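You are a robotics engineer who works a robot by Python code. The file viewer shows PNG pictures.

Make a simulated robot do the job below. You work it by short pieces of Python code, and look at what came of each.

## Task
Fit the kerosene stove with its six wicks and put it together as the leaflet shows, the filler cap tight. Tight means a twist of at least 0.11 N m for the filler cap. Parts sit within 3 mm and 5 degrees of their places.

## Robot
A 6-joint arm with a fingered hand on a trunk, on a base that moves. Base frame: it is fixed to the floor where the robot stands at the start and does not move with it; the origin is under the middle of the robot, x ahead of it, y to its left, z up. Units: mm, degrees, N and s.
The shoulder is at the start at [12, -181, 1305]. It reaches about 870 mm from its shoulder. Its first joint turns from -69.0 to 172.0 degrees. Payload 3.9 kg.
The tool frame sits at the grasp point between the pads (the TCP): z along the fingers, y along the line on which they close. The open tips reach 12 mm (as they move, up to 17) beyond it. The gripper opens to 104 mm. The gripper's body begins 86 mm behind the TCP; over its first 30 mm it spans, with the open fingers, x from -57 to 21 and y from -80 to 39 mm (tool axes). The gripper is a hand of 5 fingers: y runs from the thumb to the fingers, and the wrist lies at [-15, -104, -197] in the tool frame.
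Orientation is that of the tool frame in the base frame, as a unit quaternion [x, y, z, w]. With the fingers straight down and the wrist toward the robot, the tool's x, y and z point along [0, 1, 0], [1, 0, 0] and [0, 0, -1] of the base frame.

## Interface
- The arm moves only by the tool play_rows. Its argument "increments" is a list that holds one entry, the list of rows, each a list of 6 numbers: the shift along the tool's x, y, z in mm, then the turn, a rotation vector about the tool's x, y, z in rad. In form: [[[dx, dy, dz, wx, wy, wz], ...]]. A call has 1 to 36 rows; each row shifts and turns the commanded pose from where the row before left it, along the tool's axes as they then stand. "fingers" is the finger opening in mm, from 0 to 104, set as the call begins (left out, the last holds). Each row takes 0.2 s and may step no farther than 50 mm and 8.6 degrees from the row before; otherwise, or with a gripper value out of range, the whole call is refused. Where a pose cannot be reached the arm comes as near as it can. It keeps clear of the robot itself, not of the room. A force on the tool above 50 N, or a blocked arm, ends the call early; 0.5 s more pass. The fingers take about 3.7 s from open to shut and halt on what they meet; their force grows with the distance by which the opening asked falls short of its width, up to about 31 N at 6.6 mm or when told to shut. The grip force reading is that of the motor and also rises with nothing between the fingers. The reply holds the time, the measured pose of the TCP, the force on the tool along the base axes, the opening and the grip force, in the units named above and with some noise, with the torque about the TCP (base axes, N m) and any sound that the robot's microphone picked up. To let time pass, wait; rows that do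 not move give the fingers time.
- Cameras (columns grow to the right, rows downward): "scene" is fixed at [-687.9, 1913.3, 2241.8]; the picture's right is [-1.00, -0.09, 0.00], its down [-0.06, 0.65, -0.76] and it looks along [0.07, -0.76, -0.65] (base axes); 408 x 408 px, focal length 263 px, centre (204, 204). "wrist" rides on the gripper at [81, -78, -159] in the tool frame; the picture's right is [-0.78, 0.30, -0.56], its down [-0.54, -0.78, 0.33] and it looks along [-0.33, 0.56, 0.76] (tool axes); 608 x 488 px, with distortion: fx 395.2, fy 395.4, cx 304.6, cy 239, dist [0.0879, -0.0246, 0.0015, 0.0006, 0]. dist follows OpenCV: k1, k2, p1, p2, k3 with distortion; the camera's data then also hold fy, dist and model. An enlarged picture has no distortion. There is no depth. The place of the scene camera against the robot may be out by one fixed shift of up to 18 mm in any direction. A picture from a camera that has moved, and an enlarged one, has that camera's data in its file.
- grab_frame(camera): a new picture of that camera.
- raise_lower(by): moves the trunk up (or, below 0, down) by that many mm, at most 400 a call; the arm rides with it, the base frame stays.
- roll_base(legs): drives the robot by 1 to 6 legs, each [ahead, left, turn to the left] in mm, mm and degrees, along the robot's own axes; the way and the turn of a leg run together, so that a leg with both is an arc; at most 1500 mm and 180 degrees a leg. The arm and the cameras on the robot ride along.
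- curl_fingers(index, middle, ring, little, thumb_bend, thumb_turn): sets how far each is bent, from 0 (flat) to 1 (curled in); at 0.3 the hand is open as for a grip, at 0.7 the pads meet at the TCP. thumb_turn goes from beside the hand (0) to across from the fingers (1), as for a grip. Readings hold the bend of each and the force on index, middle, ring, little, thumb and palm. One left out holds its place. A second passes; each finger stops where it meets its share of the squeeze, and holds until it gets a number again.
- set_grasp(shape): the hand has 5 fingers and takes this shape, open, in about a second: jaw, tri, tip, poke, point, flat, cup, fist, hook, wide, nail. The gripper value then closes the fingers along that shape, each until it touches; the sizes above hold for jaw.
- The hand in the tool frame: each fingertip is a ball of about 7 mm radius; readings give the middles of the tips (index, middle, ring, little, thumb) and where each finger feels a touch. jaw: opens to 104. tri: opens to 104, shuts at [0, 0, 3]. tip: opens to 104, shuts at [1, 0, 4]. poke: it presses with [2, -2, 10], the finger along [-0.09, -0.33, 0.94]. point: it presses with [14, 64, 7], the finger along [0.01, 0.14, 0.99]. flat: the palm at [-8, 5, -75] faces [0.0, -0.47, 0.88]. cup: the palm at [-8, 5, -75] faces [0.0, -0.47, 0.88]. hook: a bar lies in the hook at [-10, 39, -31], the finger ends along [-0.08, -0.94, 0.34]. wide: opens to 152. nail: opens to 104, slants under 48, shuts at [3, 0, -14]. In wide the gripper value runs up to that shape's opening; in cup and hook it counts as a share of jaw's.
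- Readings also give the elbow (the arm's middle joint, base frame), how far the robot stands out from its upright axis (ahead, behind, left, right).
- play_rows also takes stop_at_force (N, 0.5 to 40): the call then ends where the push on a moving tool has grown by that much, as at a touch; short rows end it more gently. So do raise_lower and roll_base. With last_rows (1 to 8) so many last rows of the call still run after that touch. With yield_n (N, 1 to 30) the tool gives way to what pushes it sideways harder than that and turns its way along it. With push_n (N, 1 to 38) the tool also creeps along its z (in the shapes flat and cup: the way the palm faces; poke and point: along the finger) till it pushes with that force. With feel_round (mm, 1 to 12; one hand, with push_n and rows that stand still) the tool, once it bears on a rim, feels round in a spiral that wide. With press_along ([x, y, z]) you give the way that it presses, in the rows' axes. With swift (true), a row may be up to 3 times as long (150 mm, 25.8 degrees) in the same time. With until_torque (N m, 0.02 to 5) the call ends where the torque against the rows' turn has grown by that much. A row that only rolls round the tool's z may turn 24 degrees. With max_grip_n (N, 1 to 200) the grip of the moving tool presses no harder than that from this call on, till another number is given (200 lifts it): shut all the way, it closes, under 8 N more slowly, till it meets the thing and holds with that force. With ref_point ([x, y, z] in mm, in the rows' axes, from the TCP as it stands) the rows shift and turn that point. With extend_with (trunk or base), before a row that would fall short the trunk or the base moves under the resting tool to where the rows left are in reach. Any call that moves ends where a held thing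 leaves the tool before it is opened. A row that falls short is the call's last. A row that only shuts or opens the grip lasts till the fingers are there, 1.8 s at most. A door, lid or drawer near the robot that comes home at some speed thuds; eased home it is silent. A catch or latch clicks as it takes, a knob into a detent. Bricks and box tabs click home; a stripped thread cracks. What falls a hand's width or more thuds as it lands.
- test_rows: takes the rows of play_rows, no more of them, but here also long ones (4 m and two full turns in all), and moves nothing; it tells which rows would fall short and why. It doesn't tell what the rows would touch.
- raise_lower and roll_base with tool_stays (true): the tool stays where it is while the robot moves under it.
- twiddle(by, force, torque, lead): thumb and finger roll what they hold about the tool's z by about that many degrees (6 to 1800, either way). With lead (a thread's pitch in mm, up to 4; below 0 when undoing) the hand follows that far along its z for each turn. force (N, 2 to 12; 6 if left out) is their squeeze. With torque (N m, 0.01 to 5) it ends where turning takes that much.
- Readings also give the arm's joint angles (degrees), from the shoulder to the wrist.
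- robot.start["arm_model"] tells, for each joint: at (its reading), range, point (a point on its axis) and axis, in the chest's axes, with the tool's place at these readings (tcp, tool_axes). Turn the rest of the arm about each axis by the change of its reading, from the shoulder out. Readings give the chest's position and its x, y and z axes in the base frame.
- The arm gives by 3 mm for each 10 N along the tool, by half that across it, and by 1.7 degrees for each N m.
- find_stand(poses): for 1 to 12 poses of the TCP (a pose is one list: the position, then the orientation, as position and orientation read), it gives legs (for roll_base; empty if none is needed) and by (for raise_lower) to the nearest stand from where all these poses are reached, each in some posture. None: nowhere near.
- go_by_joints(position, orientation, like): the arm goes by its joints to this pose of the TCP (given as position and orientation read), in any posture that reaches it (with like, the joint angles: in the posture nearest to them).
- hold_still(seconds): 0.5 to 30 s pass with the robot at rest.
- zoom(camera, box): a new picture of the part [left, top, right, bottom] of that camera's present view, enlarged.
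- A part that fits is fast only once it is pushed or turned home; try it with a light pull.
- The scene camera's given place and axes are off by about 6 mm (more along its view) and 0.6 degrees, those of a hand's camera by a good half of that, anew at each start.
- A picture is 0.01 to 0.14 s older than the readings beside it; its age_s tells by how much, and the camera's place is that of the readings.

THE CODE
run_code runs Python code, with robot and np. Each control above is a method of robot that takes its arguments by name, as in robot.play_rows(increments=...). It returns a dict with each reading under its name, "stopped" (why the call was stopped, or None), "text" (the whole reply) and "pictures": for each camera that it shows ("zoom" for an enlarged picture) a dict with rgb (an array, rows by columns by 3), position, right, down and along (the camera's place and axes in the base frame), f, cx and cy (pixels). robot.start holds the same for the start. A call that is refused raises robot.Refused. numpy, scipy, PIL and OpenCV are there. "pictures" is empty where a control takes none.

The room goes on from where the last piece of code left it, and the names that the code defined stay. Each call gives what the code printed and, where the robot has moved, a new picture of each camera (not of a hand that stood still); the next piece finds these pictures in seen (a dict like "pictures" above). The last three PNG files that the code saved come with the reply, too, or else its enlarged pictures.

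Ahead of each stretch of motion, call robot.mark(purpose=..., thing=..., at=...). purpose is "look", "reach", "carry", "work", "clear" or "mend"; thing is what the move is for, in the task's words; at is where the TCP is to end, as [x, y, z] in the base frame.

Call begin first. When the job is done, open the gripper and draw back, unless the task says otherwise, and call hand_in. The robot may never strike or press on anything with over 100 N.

Request:
begin()

```text
The code runs in /workdir/runs/start0.
t: 0.0
position: [377.0, -267.3, 939.2]
orientation: [0.707, 0.707, 0.0, 0.0]
force: [-0.2, -0.3, -0.3]
torque: [0.0, -0.01, 0.0]
finger_gap: 103.9
grasp_force: 0.1
shape: jaw
bend: [0.3, 0.3, 0.3, 0.3, 0.3, 0.97]
finger forces: [0.0, 0.0, 0.0, 0.1, 0.2, 0.1]
fingertips: [[6.1, 58.2, 3.0], [-10.5, 59.2, 4.6], [-28.6, 59.2, 0.6], [-42.9, 57.5, -18.4], [0.1, -59.1, 2.1]]
joint angles: [-6.6, 14.5, 0.0, 132.9, 10.3, -88.0, 9.8]
elbow: [2.3, -261.2, 985.0]
trunk travel left (down, up): [-407.0, 50.0]
robot x, y, heading: [-2.2, 1.1, -0.1]
stands out: [454.0, 284.0, 284.0, 329.0]
chest position: [-28.0, -4.6, 1304.5]
chest axes: [[1.0, 0.0, -0.0074], [0.0, 1.0, 0.0025], [0.0074, -0.0025, 1.0]]
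at 0 s; pictures: scene, wrist
```

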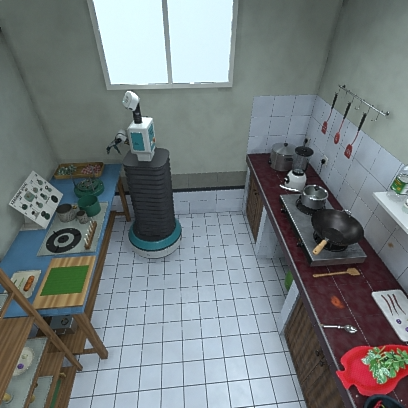

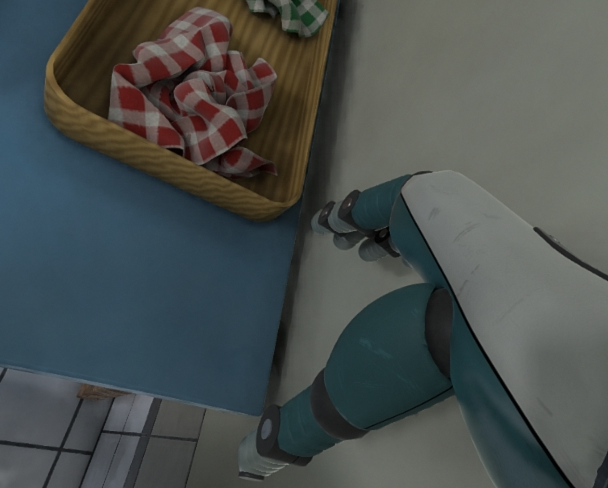

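```python
from PIL import Image
import cv2, json
print(robot.start.keys())
print(robot.start['arm_model'])
for k,v in robot.start['pictures'].items():
    print(k,{a:b for a,b in v.items() if a!='rgb'})
z1=robot.zoom(camera='scene',box=[0,150,130,280])
z2=robot.zoom(camera='scene',box=[0,165,68,233])
z3=robot.zoom(camera='scene',box=[45,170,113,238])
print({a:b for a,b in z1['pictures']['zoom'].items() if a!='rgb'}, z1['pictures']['zoom']['rgb'].shape)
```

```text
dict_keys(['stopped', 'text', 't', 'position', 'orientation', 'force', 'torque', 'finger_gap', 'grasp_force', 'shape', 'bend', 'finger forces', 'fingertips', 'joint angles', 'elbow', 'trunk travel left (down, up)', 'robot x, y, heading', 'stands out', 'chest position', 'chest axes', 'pictures', 'arm_model'])
{'at': [-6.55, 14.52, 0.0, 132.89, 10.34, -88.03, 9.77], 'range': [[-66.0, 170.0], [-23.0, 147.0], [0.0, 0.0], [2.0, 144.0], [-164.0, 164.0], [-115.0, 115.0], [-172.0, 172.0]], 'point': [[40.2, -108.4, 1.3], [40.2, -178.1, 1.5], [29.2, -203.2, -93.9], [33.2, -261.8, -320.0], [128.9, -250.7, -288.0], [302.8, -276.1, -163.9], [336.2, -276.2, -207.6]], 'axis': [[0.0, -1.0, 0.0025], [-0.9935, 0.0003, 0.1142], [0.0, 0.0, 0.0], [0.0286, -0.9675, 0.2514], [0.8032, 0.172, 0.5704], [0.1349, -0.9851, 0.107], [0.6076, -0.003, -0.7943]], 'slides': [False, False, False, False, False, False, False], 'tcp': [408.6, -261.8, -360.4], 'tool_axes': [[-0.0001, 1.0, -0.0039], [1.0, 0.0001, 0.0072], [0.0072, -0.0039, -1.0]]}
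scene {'position': array([-687.9, 1913.3, 2241.8]), 'right': array([-0.9963, -0.086 ,  0.    ]), 'down': array([-0.0559,  0.6479, -0.7596]), 'along': array([ 0.0653, -0.7568, -0.6503]), 'f': 262.8, 'cx': 204.0, 'cy': 204.0, 'age_s': 0.076}
wrist {'position': array([ 299.4, -183.8, 1097. ]), 'right': array([ 0.2956, -0.7777,  0.5548]), 'down': array([-0.7768, -0.5337, -0.3342]), 'along': array([ 0.556 , -0.3322, -0.7619]), 'f': 395.2, 'cx': 304.6, 'cy': 239.0, 'fy': 395.4, 'dist': array([ 0.0879, -0.0246,  0.0015,  0.0006,  0.    ]), 'model': 'radial', 'age_s': 0.036}
{'position': array([-687.9, 1913.3, 2241.8]), 'right': array([-0.9963, -0.086 ,  0.    ]), 'down': array([-0.0559,  0.6479, -0.7596]), 'along': array([ 0.0653, -0.7568, -0.6503]), 'f': 824.9, 'cx': 640.2, 'cy': 169.5, 'age_s': 0.076} (408, 408, 3)
at 0 s; pictures: 002_zoom.png, 003_zoom.png, 004_zoom.png
```

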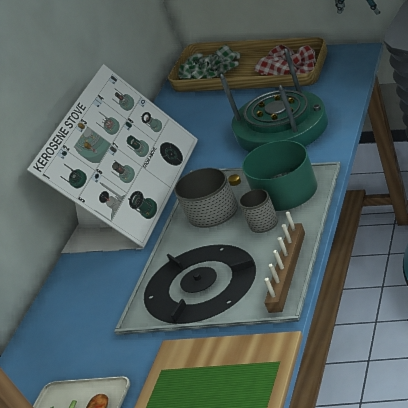

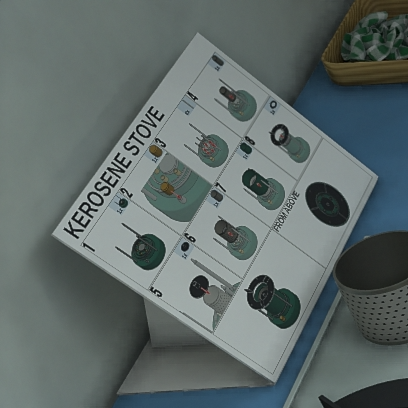

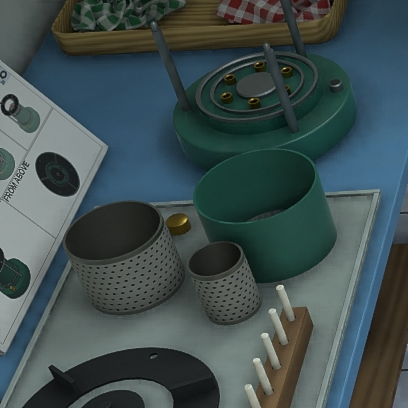

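```python
def Z(cam,box,name=None,scale=1):
    z=robot.zoom(camera=cam,box=list(box))['pictures']['zoom']
    if name:
        im=Image.fromarray(z['rgb'])
        if scale!=1: im=im.resize((int(im.width*scale),int(im.height*scale)),Image.LANCZOS)
        im.save(name)
    return z
a=Z('scene',[5,168,65,228]); 
rgb=a['rgb']
# rectify
s=68/60
pts=np.array([[51,236],[198,33],[378,177],[274,382]],float)/6+np.array([0,165])
pts=(pts-np.array([5,168]))*408/60
M=cv2.getPerspectiveTransform(pts.astype('f4'),np.array([[0,0],[1200,0],[1200,1100],[0,1100]],'f4'))
Image.fromarray(cv2.warpPerspective(rgb,M,(1200,1100),flags=cv2.INTER_CUBIC)).save('leaf.png')
b=Z('scene',[68,168,108,208],'tank.png',2.5)
c=Z('scene',[35,195,103,263],'tray.png',2.5)
```

```text
at 0 s; pictures: leaf.png, tank.png, tray.png
```

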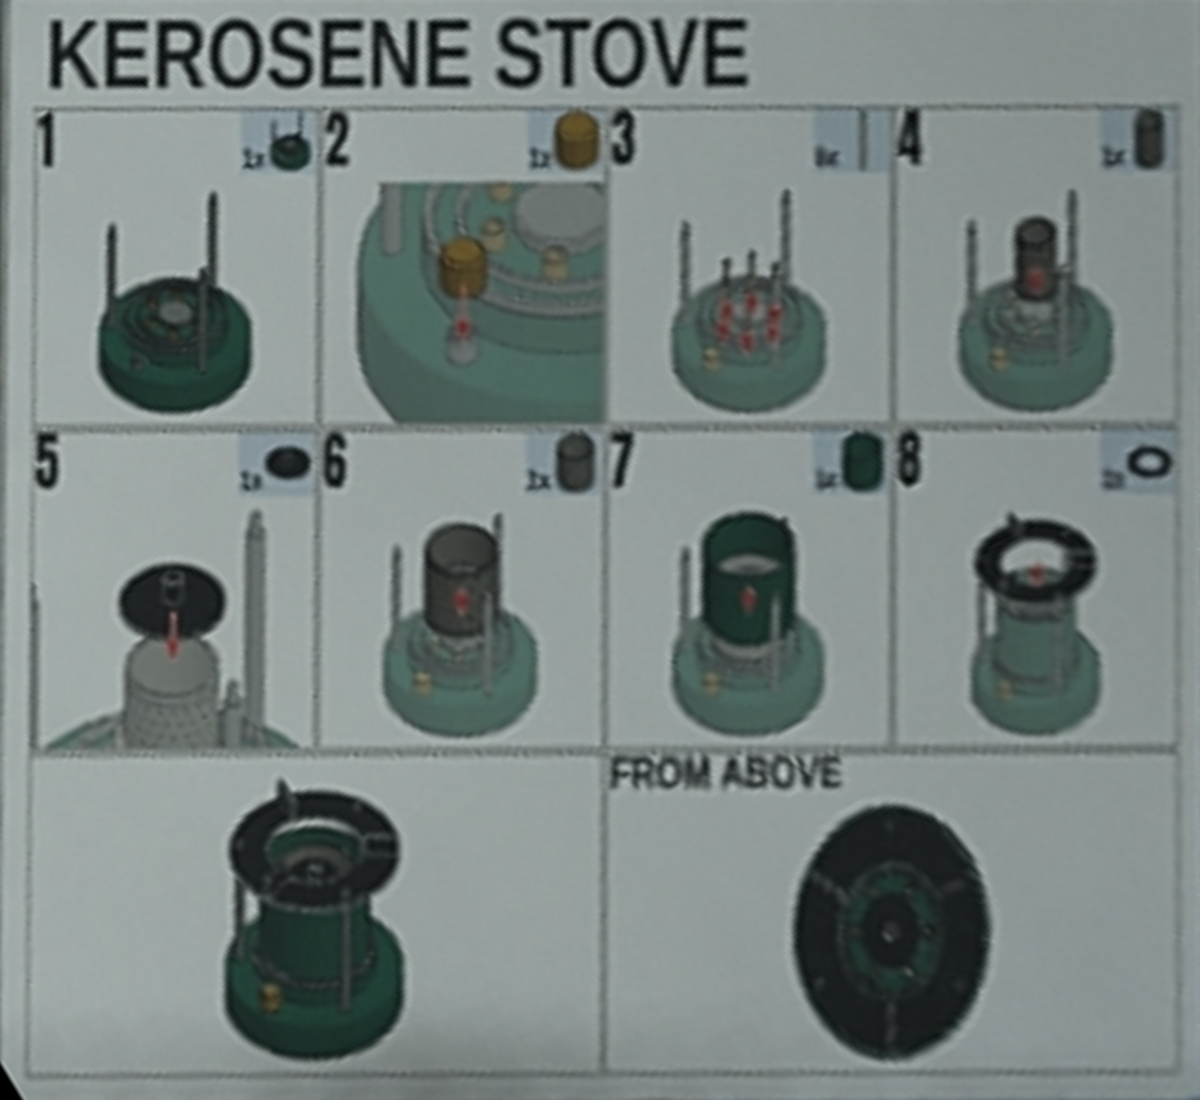

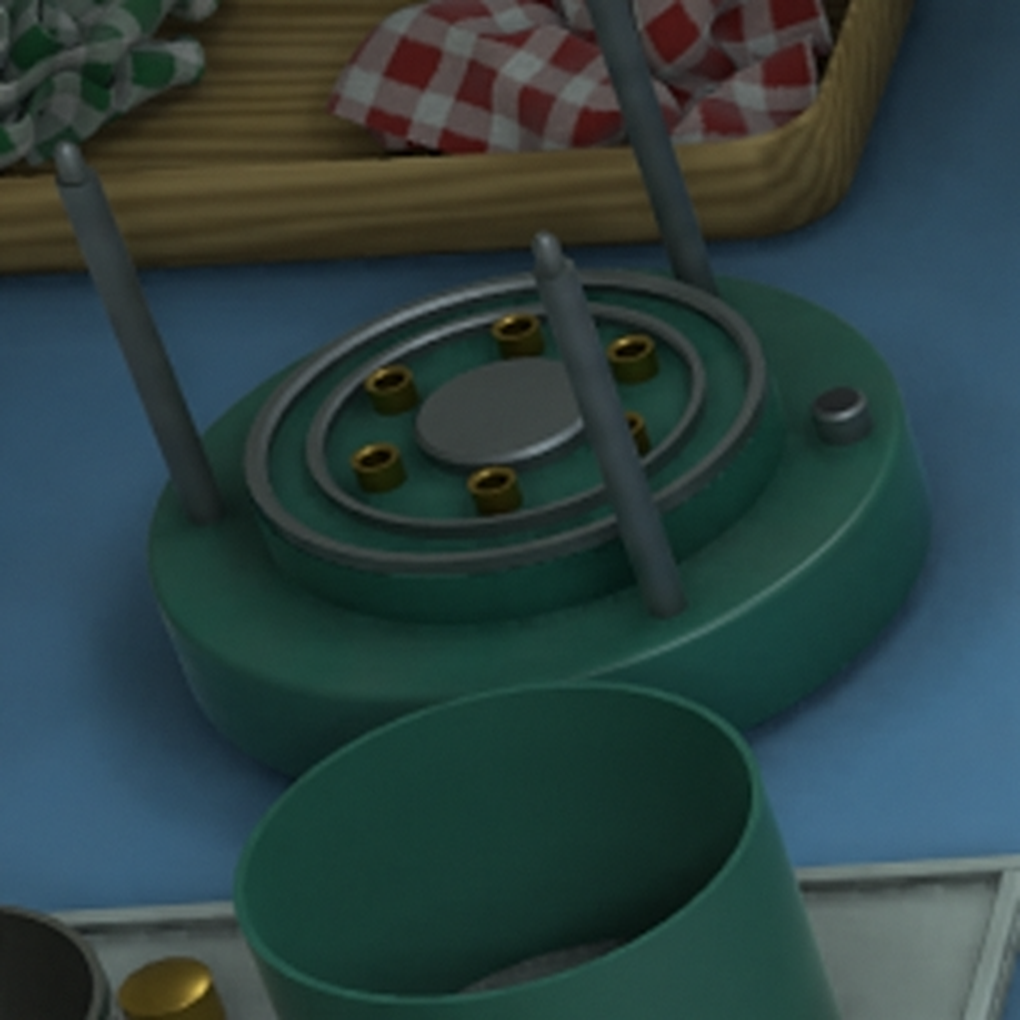

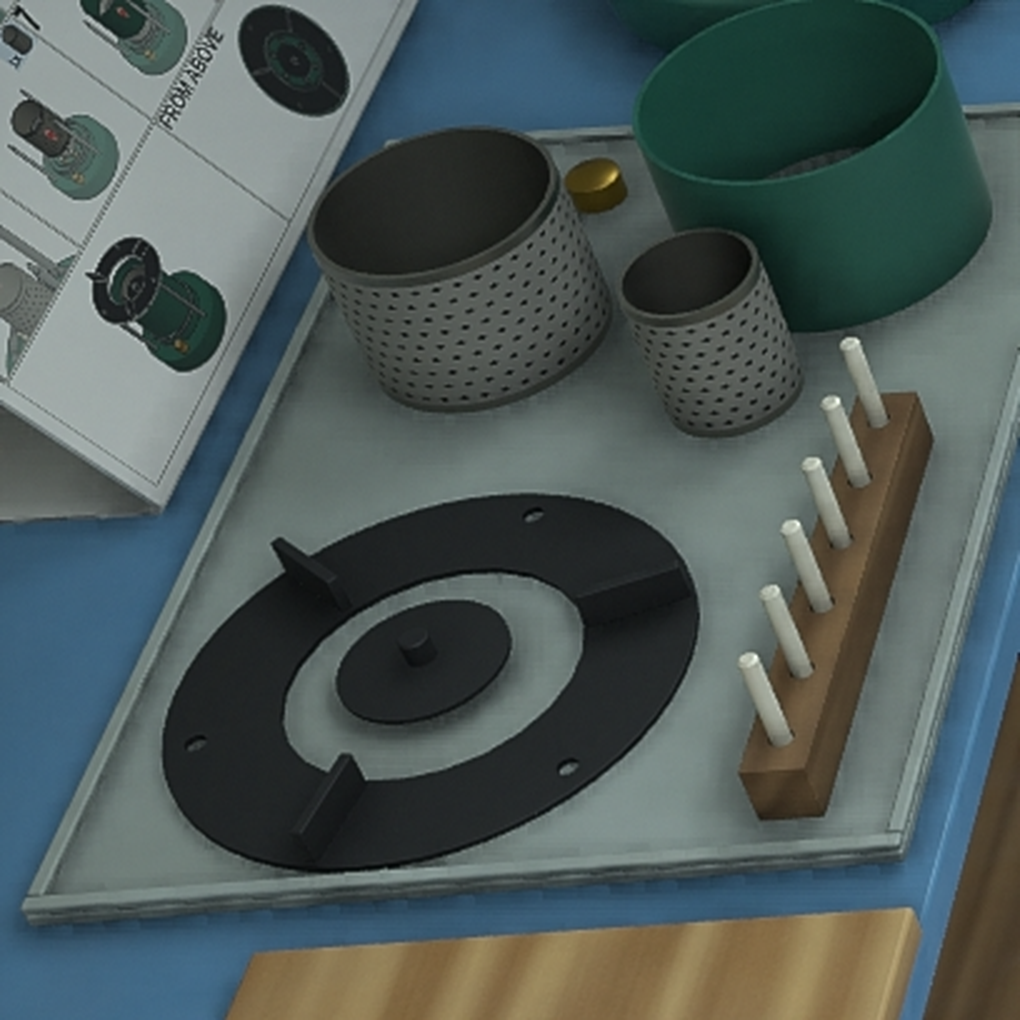

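```python
from scipy.spatial.transform import Rotation as Rot
from scipy.optimize import least_squares
np.set_printoptions(precision=2,suppress=True,linewidth=160)
def camR(c):
    M=np.array([c['right'],c['down'],c['along']]).T
    u,s,vt=np.linalg.svd(M); return u@vt
def ray(c,uv):
    uv=np.array(uv,float)
    if 'dist' in c and c['dist'] is not None:
        K=np.array([[c['f'],0,c['cx']],[0,c['fy'],c['cy']],[0,0,1]])
        n=cv2.undistortPoints(uv.reshape(1,1,2),K,np.array(c['dist'],float)).ravel()
    else:
        n=np.array([(uv[0]-c['cx'])/c['f'],(uv[1]-c['cy'])/c.get('fy',c['f'])])
    d=camR(c)@np.array([n[0],n[1],1]); return np.array(c['position'],float),d/np.linalg.norm(d)
def proj(c,P):
    P=np.atleast_2d(np.array(P,float)); q=(P-c['position'])@camR(c)
    if 'dist' in c and c['dist'] is not None:
        K=np.array([[c['f'],0,c['cx']],[0,c['fy'],c['cy']],[0,0,1]])
        return cv2.projectPoints(q,np.zeros(3),np.zeros(3),K,np.array(c['dist'],float))[0].reshape(-1,2)
    return np.c_[c['f']*q[:,0]/q[:,2]+c['cx'],c.get('fy',c['f'])*q[:,1]/q[:,2]+c['cy']]
def onz(c,uv,z):
    o,d=ray(c,uv); return o+d*(z-o[2])/d[2]
def tri(obs):
    A=np.zeros((3,3));b=np.zeros(3)
    rs=[ray(c,uv) for c,uv in obs]
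    for o,d in rs:
        M=np.eye(3)-np.outer(d,d);A+=M;b+=M@o
    P=np.linalg.solve(A,b)
    return P,[round(float(np.linalg.norm(np.cross(P-o,d))),2) for o,d in rs]
W0=robot.start['pictures']['wrist']; S0=robot.start['pictures']['scene']
zz=z1['pictures']['zoom']
print(tri([(W0,(263,416)),(zz,(385,43))]))
d=Z('scene',[85,145,135,195],'corner.png',2)
e=Z('scene',[60,300,128,368],'leg.png',2)
f=Z('scene',[90,80,200,270],'rob.png',2.5)
for h in (740,760,780):
    print(h,'table corner',onz(zz,(385,43),h),onz(W0,(263,416),h),onz(W0,(0,367),h),onz(zz,(283,400),h))
```

```text
(array([ 354.3 , -339.91,  790.5 ]), [3.96, 3.96])
740 table corner [ 387.06 -420.5   740.  ] [ 367.42 -363.45  740.  ] [ 326.98 -162.39  740.  ] [149.72 975.68 740.  ]
760 table corner [ 372.75 -389.42  760.  ] [ 363.61 -353.38  760.  ] [ 325.44 -163.59  760.  ] [138.56 988.16 760.  ]
780 table corner [ 358.43 -358.34  780.  ] [ 359.79 -343.32  780.  ] [ 323.89 -164.79  780.  ] [ 127.41 1000.65  780.  ]
at 0 s; pictures: corner.png, leg.png, rob.png
```

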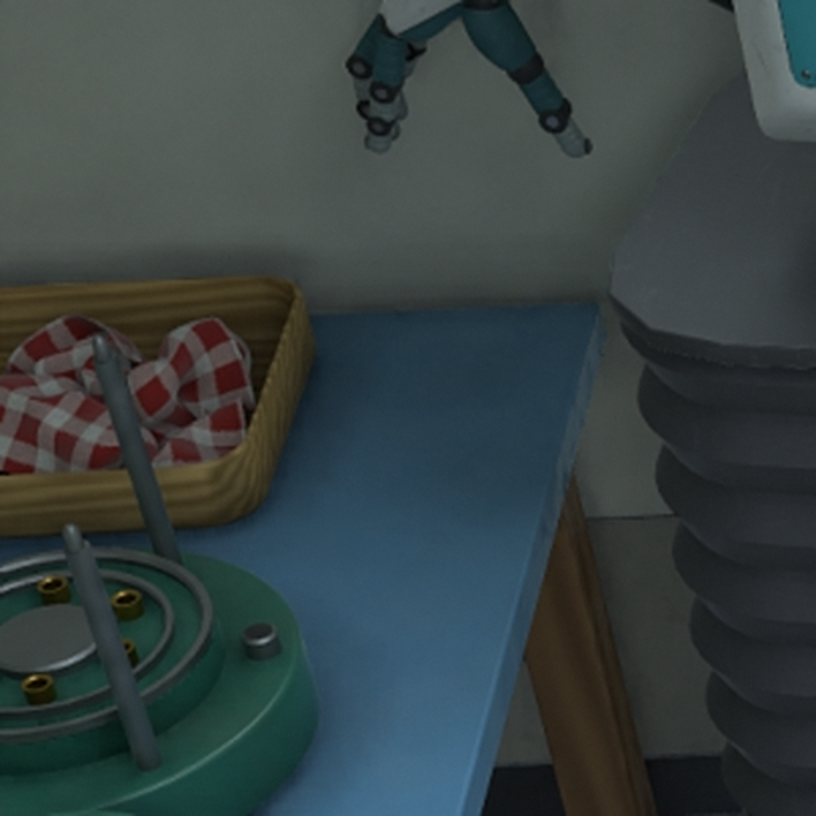

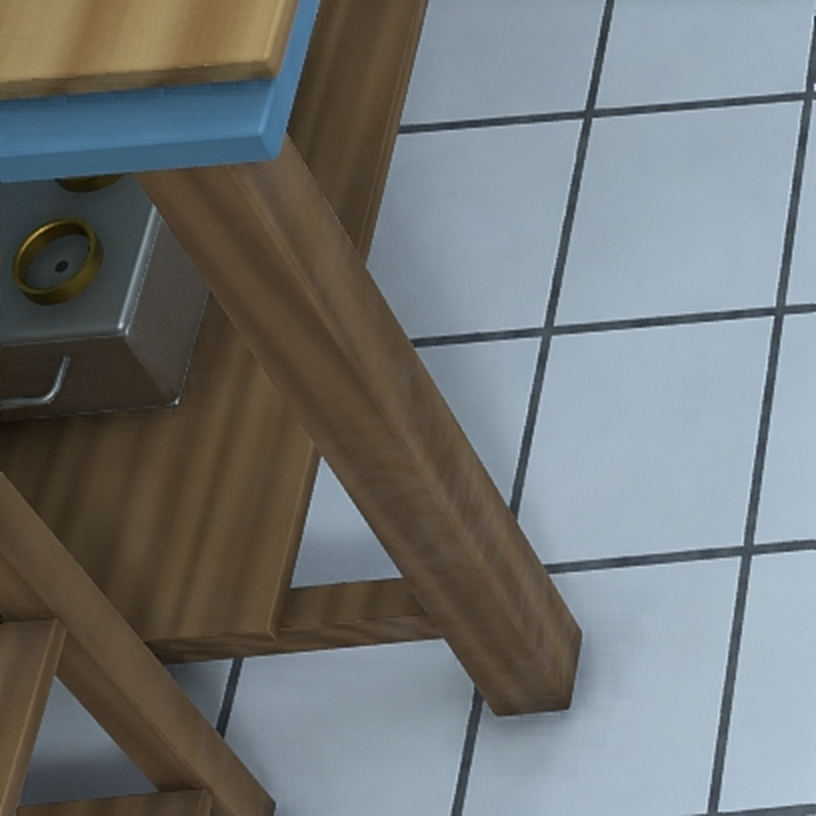

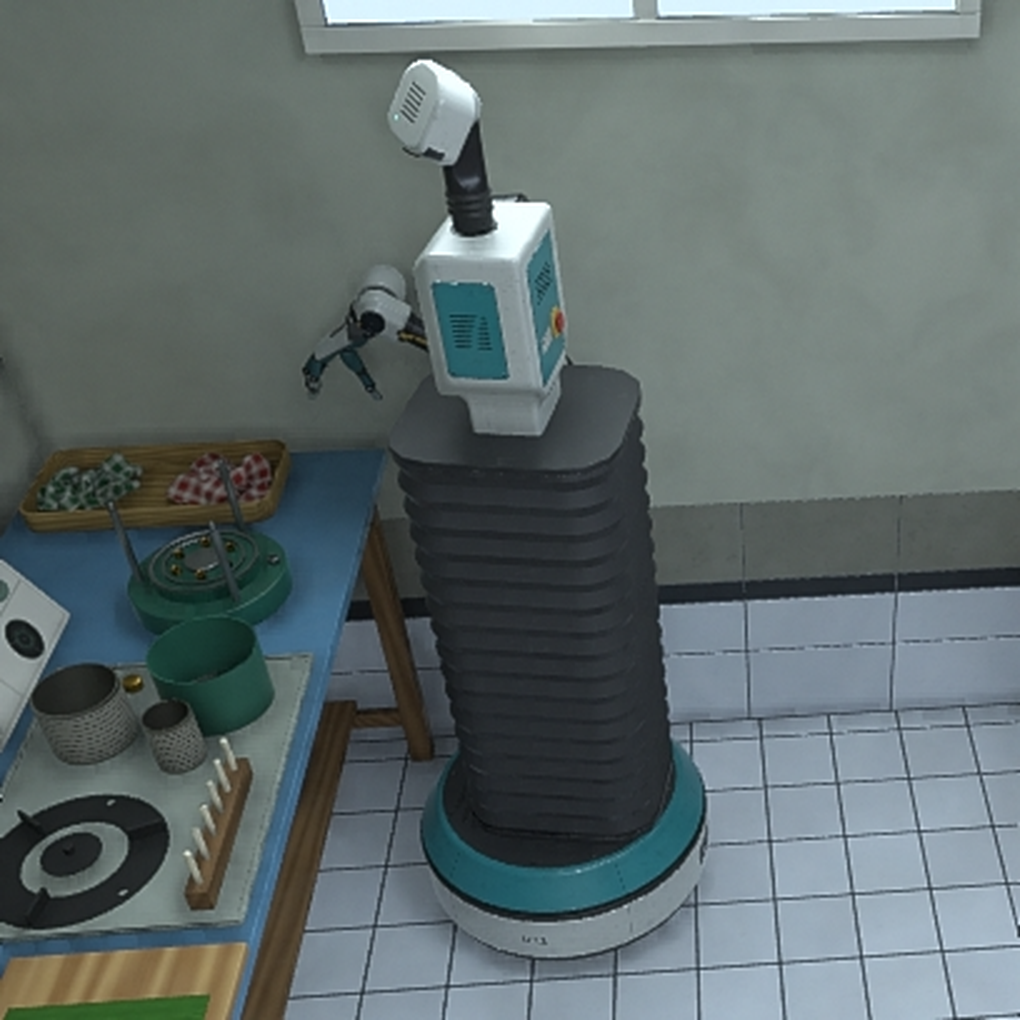

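```python
def pose(r): return np.array(r['position'],float),Rot.from_quat(r['orientation']).as_matrix()
p,R=pose(robot.start)
tips=np.array(robot.start['fingertips'])@R.T+p
print(proj(d,tips)*2)
print(proj(W0,tips))
H=785
def sb(uv,z): return onz(b,np.array(uv)/2.5,z)
def sc(uv,z): return onz(c,np.array(uv)/2.5,z)
for nm,uv in dict(trayFL=(905,845),trayBL=(25,905),trayBR=(388,145),hole1=(533,515),hole2=(568,767),hole3=(196,744),disc=(423,660),cap=(600,195),rackc=(827,817),rackc2=(760,820),rackc3=(934,438)).items(): print(nm,sc(uv,H+3))
def height(cam,top,bot,zb,s=2.5):
    B=onz(cam,np.array(bot)/s,zb); o,dd=ray(cam,np.array(top)/s)
    t=np.dot(B[:2]-o[:2],dd[:2])/np.dot(dd[:2],dd[:2]); return B,o+t*dd
print('inner',height(c,(690,273),(737,388),H+3))
print('outer',height(c,(435,202),(492,338),H+3))
print('case',height(c,(788,90),(843,240),H+3))
print('rack',height(c,(808,770),(827,817),H+3))
for t,bt in [((750,660),(780,738)),((770,592),(801,671)),((791,526),(821,605)),((812,464),(840,541)),((831,402),(860,481)),((850,343),(878,421))]: print('wick',height(c,t,bt,H+33))
for t,bt in [((66,146),(205,512)),((543,236),(665,603))]: print('post',height(b,t,bt,H+55))
print('neck',sb((845,430),H+55),'centre',sb((506,412),H+80))
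```

```text
[[385.4  161.22]
 [394.36 149.52]
 [403.56 128.57]
 [407.42  88.97]
 [579.49 163.38]]
[[324.26 220.54]
 [344.74 235.88]
 [371.92 250.03]
 [413.14 255.27]
 [258.09 451.04]]
trayFL [174.91 796.64 788.  ]
trayBL [565.66 865.69 788.  ]
trayBR [666.65 334.46 788.  ]
hole1 [449.02 605.84 788.  ]
hole2 [354.14 764.61 788.  ]
hole3 [538.8  766.18 788.  ]
disc [456.55 705.19 788.  ]
cap [527.71 365.33 788.  ]
rackc [218.26 783.54 788.  ]
rackc2 [248.98 788.01 788.  ]
rackc3 [267.19 534.58 788.  ]
inner (array([385.36, 507.42, 788.  ]), array([385.18, 507.29, 870.21]))
outer (array([532.4 , 481.72, 788.  ]), array([530.43, 480.04, 883.84]))
case (array([377.48, 389.89, 788.  ]), array([376.95, 389.52, 895.26]))
rack (array([218.26, 783.54, 788.  ]), array([217.82, 783.19, 821.48]))
wick (array([241.33, 762.67, 818.  ]), array([240.07, 761.66, 871.6 ]))
wick (array([249.02, 721.29, 818.  ]), array([248.19, 720.64, 872.71]))
wick (array([257.18, 679.15, 818.  ]), array([256.3 , 678.48, 872.77]))
wick (array([265.57, 636.9 , 818.  ]), array([264.55, 636.13, 871.43]))
wick (array([272.6 , 595.87, 818.  ]), array([271.89, 595.35, 873.16]))
wick (array([280.88, 553.58, 818.  ]), array([280.2 , 553.1 , 872.65]))
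post (array([596.65, 163.78, 840.  ]), array([595.27, 162.77, 991.19]))
post (array([417.4 , 199.74, 840.  ]), array([416.35, 199.07, 990.83]))
neck [394.18  98.43 840.  ] centre [495.9  130.72 865.  ]
at 0 s; pictures: none, as the robot has not moved
```

```python
AM=robot.start['arm_model']
JI=[0,1,3,4,5,6]
def fk_chest(q):
    T=np.eye(4)
    for i in range(7):
        a=np.array(AM['axis'][i],float)
        if np.linalg.norm(a)<.5: continue
        a/=np.linalg.norm(a); pt=np.array(AM['point'][i])
        Ri=Rot.from_rotvec(a*np.radians(q[i]-AM['at'][i])).as_matrix()
        Ti=np.eye(4);Ti[:3,:3]=Ri;Ti[:3,3]=pt-Ri@pt
        T=T@Ti
    return T[:3,:3]@np.array(AM['tcp'])+T[:3,3], T[:3,:3]@np.array(AM['tool_axes']).T
def Rz(a): return Rot.from_euler('z',a,degrees=True).as_matrix()
R0=np.array([[0,1,0],[1,0,0],[0,0,-1.]]).T
def down(yaw): return Rz(yaw)@R0
lo=np.array([AM['range'][i][0] for i in JI]);hi=np.array([AM['range'][i][1] for i in JI])
def ik(P,Rt,base,dz=0,q0=None):
    Rb=Rz(base[2]); cp=np.array([base[0],base[1],0])+Rb@np.array([-26,-5.7,1304.5+dz])
    Pc=Rb.T@(np.array(P)-cp); Rc=Rb.T@Rt
    def res(x):
        q=np.zeros(7);q[JI]=x;p,R=fk_chest(q)
        return np.r_[p-Pc,200*Rot.from_matrix(R@Rc.T).as_rotvec()]
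    x0=np.array([20,15,90,0,-70,0.]) if q0 is None else q0
    s=least_squares(res,x0,bounds=(lo,hi),max_nfev=60)
    return s.x,np.linalg.norm(s.fun)
th=9.6
U=Rz(th)
targets=dict(tank=(496,131,885),tankhi=(496,131,1130),neck=(394,98,860),cap=(528,365,797),case=(377,390,885),w1=(281,554,865),w6=(241,763,865),w1hi=(281,554,1000),disc=(456,705,810))
for bu,bv,bh in [(-40,450,th),(-40,550,th),(-100,550,th),(-40,650,th)]:
    B=U@np.array([bu,bv,0]);base=(B[0],B[1],bh)
    print('base',np.round(base))
    for k,P in targets.items():
        out=[]
        for yaw in range(-90,121,30):
            q,e=ik(P,down(yaw),base)
            out.append(f"{yaw}:{'ok' if e<1 else int(e)}")
        q,e=ik(P,down(10),base)
        print('  ',k,' '.join(out),q.round())
```

```text
base [-114.  437.   10.]
   tank -90:ok -60:ok -30:ok 0:ok 30:ok 60:ok 90:12 120:38 [ 21.  25.  82.  27. -67.  -4.]
   tankhi -90:13 -60:ok -30:ok 0:ok 30:ok 60:ok 90:28 120:86 [  41.   33.   98.   34. -101.    4.]
   neck -90:ok -60:ok -30:ok 0:ok 30:ok 60:ok 90:ok 120:ok [ -3.  39. 101.  34. -59.   8.]
   cap -90:39 -60:6 -30:ok 0:ok 30:ok 60:ok 90:29 120:60 [ 32.  -6.  54.  -7. -49.   4.]
   case -90:17 -60:31 -30:26 0:3 30:ok 60:ok 90:ok 120:11 [  8. -21. 104. -19. -74.  -6.]
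   w1 -90:143 -60:164 -30:157 0:127 30:90 60:57 90:32 120:21 [  3. -23. 102.   4. -76. -10.]
   w6 -90:265 -60:274 -30:265 0:235 30:203 60:156 90:128 120:119 [ 28. -23.  52.  30. -60. -15.]
   w1hi -90:166 -60:189 -30:176 0:147 30:111 60:77 90:55 120:79 [  16.  -23.  116.    6. -104.   -2.]
   disc -90:183 -60:169 -30:126 0:83 30:75 60:47 90:53 120:82 [ 57. -23.   3.  -1. -23.  11.]
base [-131.  536.   10.]
   tank -90:ok -60:ok -30:ok 0:ok 30:ok 60:16 90:48 120:71 [ 28.  35.  65.  40. -61. -16.]
   tankhi -90:ok -60:ok -30:ok 0:ok 30:ok 60:ok 90:25 120:53 [ 45.  43.  83.  43. -92.  -5.]
   neck -90:ok -60:ok -30:ok 0:ok 30:ok 60:ok 90:10 120:30 [ -0.  50.  87.  52. -51.  -4.]
   cap -90:33 -60:ok -30:ok 0:ok 30:ok 60:10 90:43 120:72 [ 33.   5.  52.   7. -49.  -5.]
   case -90:ok -60:ok -30:ok 0:ok 30:ok 60:ok 90:ok 120:13 [  7.  -0. 108.  -0. -78.  -0.]
   w1 -90:89 -60:104 -30:95 0:67 30:32 60:ok 90:ok 120:17 [ -1. -23. 110.  -7. -75. -10.]
   w6 -90:206 -60:221 -30:221 0:192 30:154 60:119 90:93 120:79 [ 10. -23.  87.  17. -72. -11.]
   w1hi -90:131 -60:123 -30:113 0:85 30:50 60:16 90:39 120:74 [  13.  -23.  124.   -7. -105.   -8.]
   disc -90:116 -60:97 -30:68 0:41 30:20 60:ok 90:25 120:58 [ 54. -23.   2. -42. -27.  46.]
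base [-190.  526.   10.]
   tank -90:26 -60:ok -30:ok 0:ok 30:13 60:47 90:79 120:103 [ 49.  28.  35.  35. -55. -29.]
   tankhi -90:ok -60:ok -30:ok 0:ok 30:ok 60:23 90:58 120:85 [ 60.  33.  61.  31. -88. -16.]
   neck -90:ok -60:ok -30:ok 0:ok 30:ok 60:7 90:37 120:59 [ 17.  40.  72.  46. -57. -14.]
   cap -90:72 -60:41 -30:16 0:8 30:20 60:48 90:80 120:109 [ 56.   4.  12.   8. -29.  -8.]
   case -90:ok -60:ok -30:ok 0:ok 30:ok 60:ok 90:ok 120:ok [ 17.  -0.  95.   0. -75.  -0.]
   w1 -90:64 -60:81 -30:76 0:51 30:16 60:ok 90:ok 120:ok [  8. -23.  98. -13. -72.  -5.]
   w6 -90:190 -60:199 -30:194 0:172 30:135 60:99 90:70 120:46 [ 25. -23.  68.  11. -68.  -4.]
   w1hi -90:99 -60:99 -30:94 0:69 30:34 60:ok 90:19 120:64 [ 21. -23. 111. -11. -99.  -5.]
   disc -90:132 -60:104 -30:67 0:34 30:24 60:37 90:64 120:96 [ 55. -23.   2. -51. -25.  54.]
base [-148.  634.   10.]
   tank -90:18 -60:ok -30:ok 0:ok 30:26 60:60 90:91 120:111 [ 55.  38.  19.  47. -52. -47.]
   tankhi -90:ok -60:ok -30:ok 0:ok 30:1 60:37 90:71 120:94 [ 60.  45.  54.  41. -87. -25.]
   neck -90:ok -60:ok -30:ok 0:ok 30:ok 60:29 90:57 120:74 [ 15.  52.  61.  67. -53. -29.]
   cap -90:38 -60:7 -30:ok 0:ok 30:3 60:35 90:67 120:93 [ 40.  15.  40.  22. -45. -17.]
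   case -90:ok -60:ok -30:ok 0:ok 30:ok 60:ok 90:ok 120:9 [  6.  21. 106.  19. -73.   5.]
   w1 -90:24 -60:36 -30:28 0:3 30:ok 60:ok 90:ok 120:20 [ -4. -20. 115. -15. -73.  -9.]
   w6 -90:151 -60:173 -30:166 0:136 30:99 60:65 90:40 120:30 [  3. -23. 102.   6. -76. -10.]
   w1hi -90:53 -60:54 -30:46 0:20 30:ok 60:ok 90:10 120:47 [  10.  -23.  129.  -19. -101.  -14.]
   disc -90:55 -60:25 -30:7 0:ok 30:ok 60:ok 90:13 120:46 [ 31. -21.  51. -28. -48.  17.]
at 0 s; pictures: none, as the robot has not moved
```

```python
import time
AX=np.array([np.array(AM['axis'][i])/np.linalg.norm(AM['axis'][i]) for i in JI]);PT=np.array([AM['point'][i] for i in JI]);AT=np.array([AM['at'][i] for i in JI])
def sk(a): return np.array([[0,-a[2],a[1]],[a[2],0,-a[0]],[-a[1],a[0],0]])
KS=[sk(a) for a in AX];KS2=[k@k for k in KS];TC=np.array(AM['tcp']);TA=np.array(AM['tool_axes']).T
def fkj(x):
    R=np.eye(3);t=np.zeros(3);ax=[];pt=[]
    for i in range(6):
        ax.append(R@AX[i]);pt.append(R@PT[i]+t)
        a=np.radians(x[i]-AT[i]);Ri=np.eye(3)+np.sin(a)*KS[i]+(1-np.cos(a))*KS2[i]
        t=t+R@(PT[i]-Ri@PT[i]);R=R@Ri
    p=R@TC+t;ax=np.array(ax);pt=np.array(pt)
    return p,R@TA,np.r_[np.cross(ax,p-pt).T,200*ax.T]*np.pi/180,pt
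def ik(P,Rt,base,dz=0,q0=None,full=False):
    Rb=Rz(base[2]); cp=np.array([base[0],base[1],0])+Rb@np.array([-26,-5.7,1304.5+dz])
    Pc=Rb.T@(np.array(P)-cp); Rc=Rb.T@Rt
    x=np.array([20,25,90,0,-70,0.]) if q0 is None else np.array(q0,float)
    for it in range(30):
        p,R,J,pt=fkj(x); e=np.r_[Pc-p,200*cv2.Rodrigues(Rc@R.T)[0].ravel()]
        if np.linalg.norm(e)<.2:break
        dx=np.linalg.solve(J.T@J+.02*np.eye(6),J.T@e); dx*=min(1,25/np.abs(dx).max())
        x=np.clip(x+dx,lo,hi)
    if full: return x,np.linalg.norm(e),pt@Rb.T+cp
    return x,np.linalg.norm(e)
t0=time.time()
for bu,bv,bh,dz in [(-60,500,50,0),(-100,500,50,0),(-140,480,60,0),(-140,430,75,0),(-100,560,45,0),(-100,500,50,-50)]:
    B=U@np.array([bu,bv,0]);base=(B[0],B[1],bh)
    print('base',np.round(base),dz)
    for k,P in targets.items():
        ok=[]
        for yaw in range(-120,151,15):
            q,e=ik(P,down(yaw),base,dz)
            if e<1 and q[2]>15: ok.append(yaw)
        q,e,pt=ik(P,down(10),base,dz,full=True)
        print('  ',k,(min(ok),max(ok),len(ok)==(max(ok)-min(ok))//15+1) if ok else None,q.round(),pt[2].round())
print(time.time()-t0)
```

```text
base [-143.  483.   50.] 0
   tank (-120, 75, False) [-66.  98.  40. 164. -35. -74.] [ 298.  214. 1302.]
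   tankhi None [ -7.  83. 139.  76. -91.  56.] [ 288.  220. 1394.]
   neck (120, 150, True) [-66. 101. 105. -64. -59. 172.] [ 226.  136. 1235.]
   cap (-105, 90, True) [-19.  50.  85.  19. -41.  56.] [ 175.  179. 1097.]
   case (-45, 150, False) [-60.  80. 126.  -1. -51. 113.] [ 163.  113. 1175.]
   w1 (-60, 150, True) [-17.  -6. 124. -27. -77.  36.] [-59. 345. 982.]
   w6 (60, 150, True) [  6. -23.  92. -55. -69.  42.] [ -53.  504. 1005.]
   w1hi (-30, 150, False) [  -1.   -8.  140.  -30. -105.   21.] [-11. 423. 978.]
   disc (-45, 120, True) [ 21.   2.  69. -23. -62.  45.] [ 114.  480. 1009.]
base [-182.  476.   50.] 0
   tank (-120, 60, False) [-66. 100.  41. 164. -30. -66.] [ 256.  204. 1301.]
   tankhi None [ -5.  83. 130.  74. -88.  55.] [ 248.  214. 1394.]
   neck (90, 105, True) [-64.  75.  86. -30.   9. 130.] [ 185.  124. 1253.]
   cap (-90, 75, True) [ -8.  47.  76.  24. -42.  44.] [ 152.  210. 1080.]
   case (-60, 150, False) [-50.  77. 121.  10. -50. 100.] [ 122.  128. 1137.]
   w1 (-60, 150, True) [-12.   2. 119. -21. -79.  40.] [-46. 331. 976.]
   w6 (-75, 150, False) [ 11. -23.  88. -49. -71.  43.] [ -74.  519. 1013.]
   w1hi (-30, 150, False) [   2.    3.  135.  -21. -107.   29.] [ 10. 388. 977.]
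   disc (-30, 90, True) [ 28.   5.  58. -21. -58.  45.] [ 108.  489. 1030.]
base [-218.  450.   60.] 0
   tank (-120, -105, True) [-66.  99.  31. 164. -33. -83.] [ 261.  258. 1300.]
   tankhi None [-14.  83. 141.  77. -90.  60.] [ 256.  271. 1382.]
   neck None [-66.  84. 106. -25.   1. 121.] [ 211.  174. 1254.]
   cap (-75, 60, True) [-19.  56.  70.  29. -34.  56.] [ 170.  206. 1120.]
   case (-60, 150, False) [-60.  86. 126.  25. -37. 101.] [ 166.  150. 1185.]
   w1 (-45, 150, True) [-16.  20. 119. -12. -82.  59.] [ 19. 265. 999.]
   w6 (-75, 150, True) [ 15. -10.  87. -39. -78.  50.] [-48. 496. 999.]
   w1hi (0, 150, False) [  -8.   35.  137.    3. -107.   63.] [ 108.  266. 1034.]
   disc (-30, 90, True) [ 29.  16.  54. -14. -57.  50.] [ 117.  479. 1041.]
base [-210.  401.   75.] 0
   tank None [-66.  98. 125.  39.  -4.  83.] [ 279.  250. 1259.]
   tankhi None [ -27.   73.  144.   74. -101.   79.] [ 301.  327. 1320.]
   neck None [ -66.   77.  130.  -54. -104.  172.] [ 184.  145. 1180.]
   cap (-90, 75, False) [-57.  70.  72.   4. -18. 121.] [ 251.  209. 1219.]
   case None [-57.  65. 133.  17. -52. 105.] [ 282.  256. 1262.]
   w1 (-30, 150, False) [-30.  37. 123.  -5. -85.  87.] [ 138.  214. 1062.]
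   w6 (-45, 150, True) [ 12.   3.  91. -30. -86.  62.] [ 13. 459. 990.]
   w1hi None [ -28.   63.  144.   21. -108.  105.] [ 161.  269. 1051.]
   disc (-30, 90, True) [ 17.  29.  62.  -5. -62.  62.] [ 156.  437. 1038.]
base [-192.  535.   45.] 0
   tank (-105, 45, False) [-66.  97.  46. 164. -24. -62.] [ 214.  217. 1296.]
   tankhi None [ -5.  83. 121.  74. -76.  46.] [ 216.  239. 1394.]
   neck (-120, 60, False) [-66.  99.  31. 164. -43. -85.] [ 221.  226. 1300.]
   cap (-75, 60, True) [ -2.  47.  69.  31. -40.  30.] [ 134.  261. 1078.]
   case (-60, 150, False) [-56.  84. 118.  12. -36. 100.] [ 118.  153. 1195.]
   w1 (-60, 150, True) [-15.   9. 122. -14. -77.  40.] [-54. 336. 983.]
   w6 (-75, 150, False) [  6. -23.  95. -46. -70.  35.] [ -99.  551. 1006.]
   w1hi (-30, 150, False) [  -3.   15.  139.   -8. -106.   36.] [ 19. 362. 986.]
   disc (-45, 90, True) [ 26.   6.  62. -17. -58.  39.] [  92.  512. 1022.]
base [-182.  476.   50.] -50
   tank (-120, 75, False) [-52.  91. 102.  92. -16.  30.] [ 184.  143. 1144.]
   tankhi None [  11.   84.  122.   71. -104.   53.] [ 233.  198. 1362.]
   neck (120, 150, True) [-50.  76. 122.  87. -29.  21.] [ 258.  206. 1252.]
   cap (-105, 90, True) [-15.  57.  85.  28. -45.  52.] [ 167.  176. 1073.]
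   case (-45, 150, False) [-55.  93. 135.  25. -48. 102.] [ 164.  126. 1144.]
   w1 (-45, 150, True) [ -8.   3. 126. -21. -89.  36.] [-32. 345. 925.]
   w6 (-60, 135, False) [ 14. -23.  94. -50. -77.  37.] [-66. 529. 967.]
   w1hi (120, 150, True) [  11.    4.  138.  -21. -115.   25.] [ 45. 424. 938.]
   disc (-45, 105, True) [ 28.   5.  68. -19. -67.  42.] [110. 488. 980.]
4.031387805938721
at 0 s; pictures: none, as the robot has not moved
```

```python
def marg(P,Rt,base,dz):
    q,e=ik(P,Rt,base,dz)
    if e>1: return -e/5,q
    return min((q-lo).min(),(hi-q).min(),q[2]-20,72-q[1],abs(q[4])-15),q
t0=time.time();res=[]
for bu in (-30,-70):
  for bv in (580,620,660,700):
    for bh in (15,22,29,36):
      for dz in (-100,-50,0):
        B=U@np.array([bu,bv,0]);base=(B[0],B[1],bh)
        m={}
        m['tank']=min(marg((520,115,885),down(y),base,dz)[0] for y in (-30,15))
        m['hi']=min(marg((496,131,1100),down(y),base,dz)[0] for y in (0,))
        m['w6']=max(min(marg((241,763,z),down(y),base,dz)[0] for z in (865,930)) for y in (60,90))
        res.append((min(m.values()),bu,bv,bh,dz,{k:round(v) for k,v in m.items()}))
res.sort(key=lambda r:-r[0])
for r in res[:15]:print(r)
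print(time.time()-t0)
```

```text
(np.float64(-9.554993474802847), -70, 620, 22, 0, {'tank': -10, 'hi': 1, 'w6': -7})
(np.float64(-9.829970414998645), -30, 660, 22, -50, {'tank': -2, 'hi': -3, 'w6': -10})
(np.float64(-10.315259038045856), -30, 660, 22, 0, {'tank': -10, 'hi': -5, 'w6': -5})
(np.float64(-10.673058672206551), -70, 660, 22, -100, {'tank': -11, 'hi': 11, 'w6': -9})
(np.float64(-11.088799495035506), -70, 620, 22, -50, {'tank': -1, 'hi': 3, 'w6': -11})
(np.float64(-13.495076752523067), -70, 620, 29, -100, {'tank': 2, 'hi': -13, 'w6': -7})
(np.float64(-14.496023673929818), -70, 620, 22, -100, {'tank': 17, 'hi': 7, 'w6': -14})
(np.float64(-14.590670982630206), -70, 660, 29, -50, {'tank': -15, 'hi': -10, 'w6': 0})
(np.float64(-14.989965264911707), -70, 660, 22, -50, {'tank': -15, 'hi': 7, 'w6': -1})
(np.float64(-15.926810274744042), -30, 700, 15, 0, {'tank': -16, 'hi': 15, 'w6': -6})
(np.float64(-16.376792909102498), -70, 660, 15, -50, {'tank': -16, 'hi': 23, 'w6': -14})
(np.float64(-17.28334010489312), -70, 660, 29, 0, {'tank': -17, 'hi': -11, 'w6': 8})
(np.float64(-18.141320316340817), -70, 660, 15, -100, {'tank': -12, 'hi': 24, 'w6': -18})
(np.float64(-18.159055006117264), -70, 580, 29, -100, {'tank': -5, 'hi': -18, 'w6': -10})
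(np.float64(-18.251573203789768), -30, 700, 15, -50, {'tank': -18, 'hi': 16, 'w6': -12})
3.417376756668091
at 0 s; pictures: none, as the robot has not moved
```

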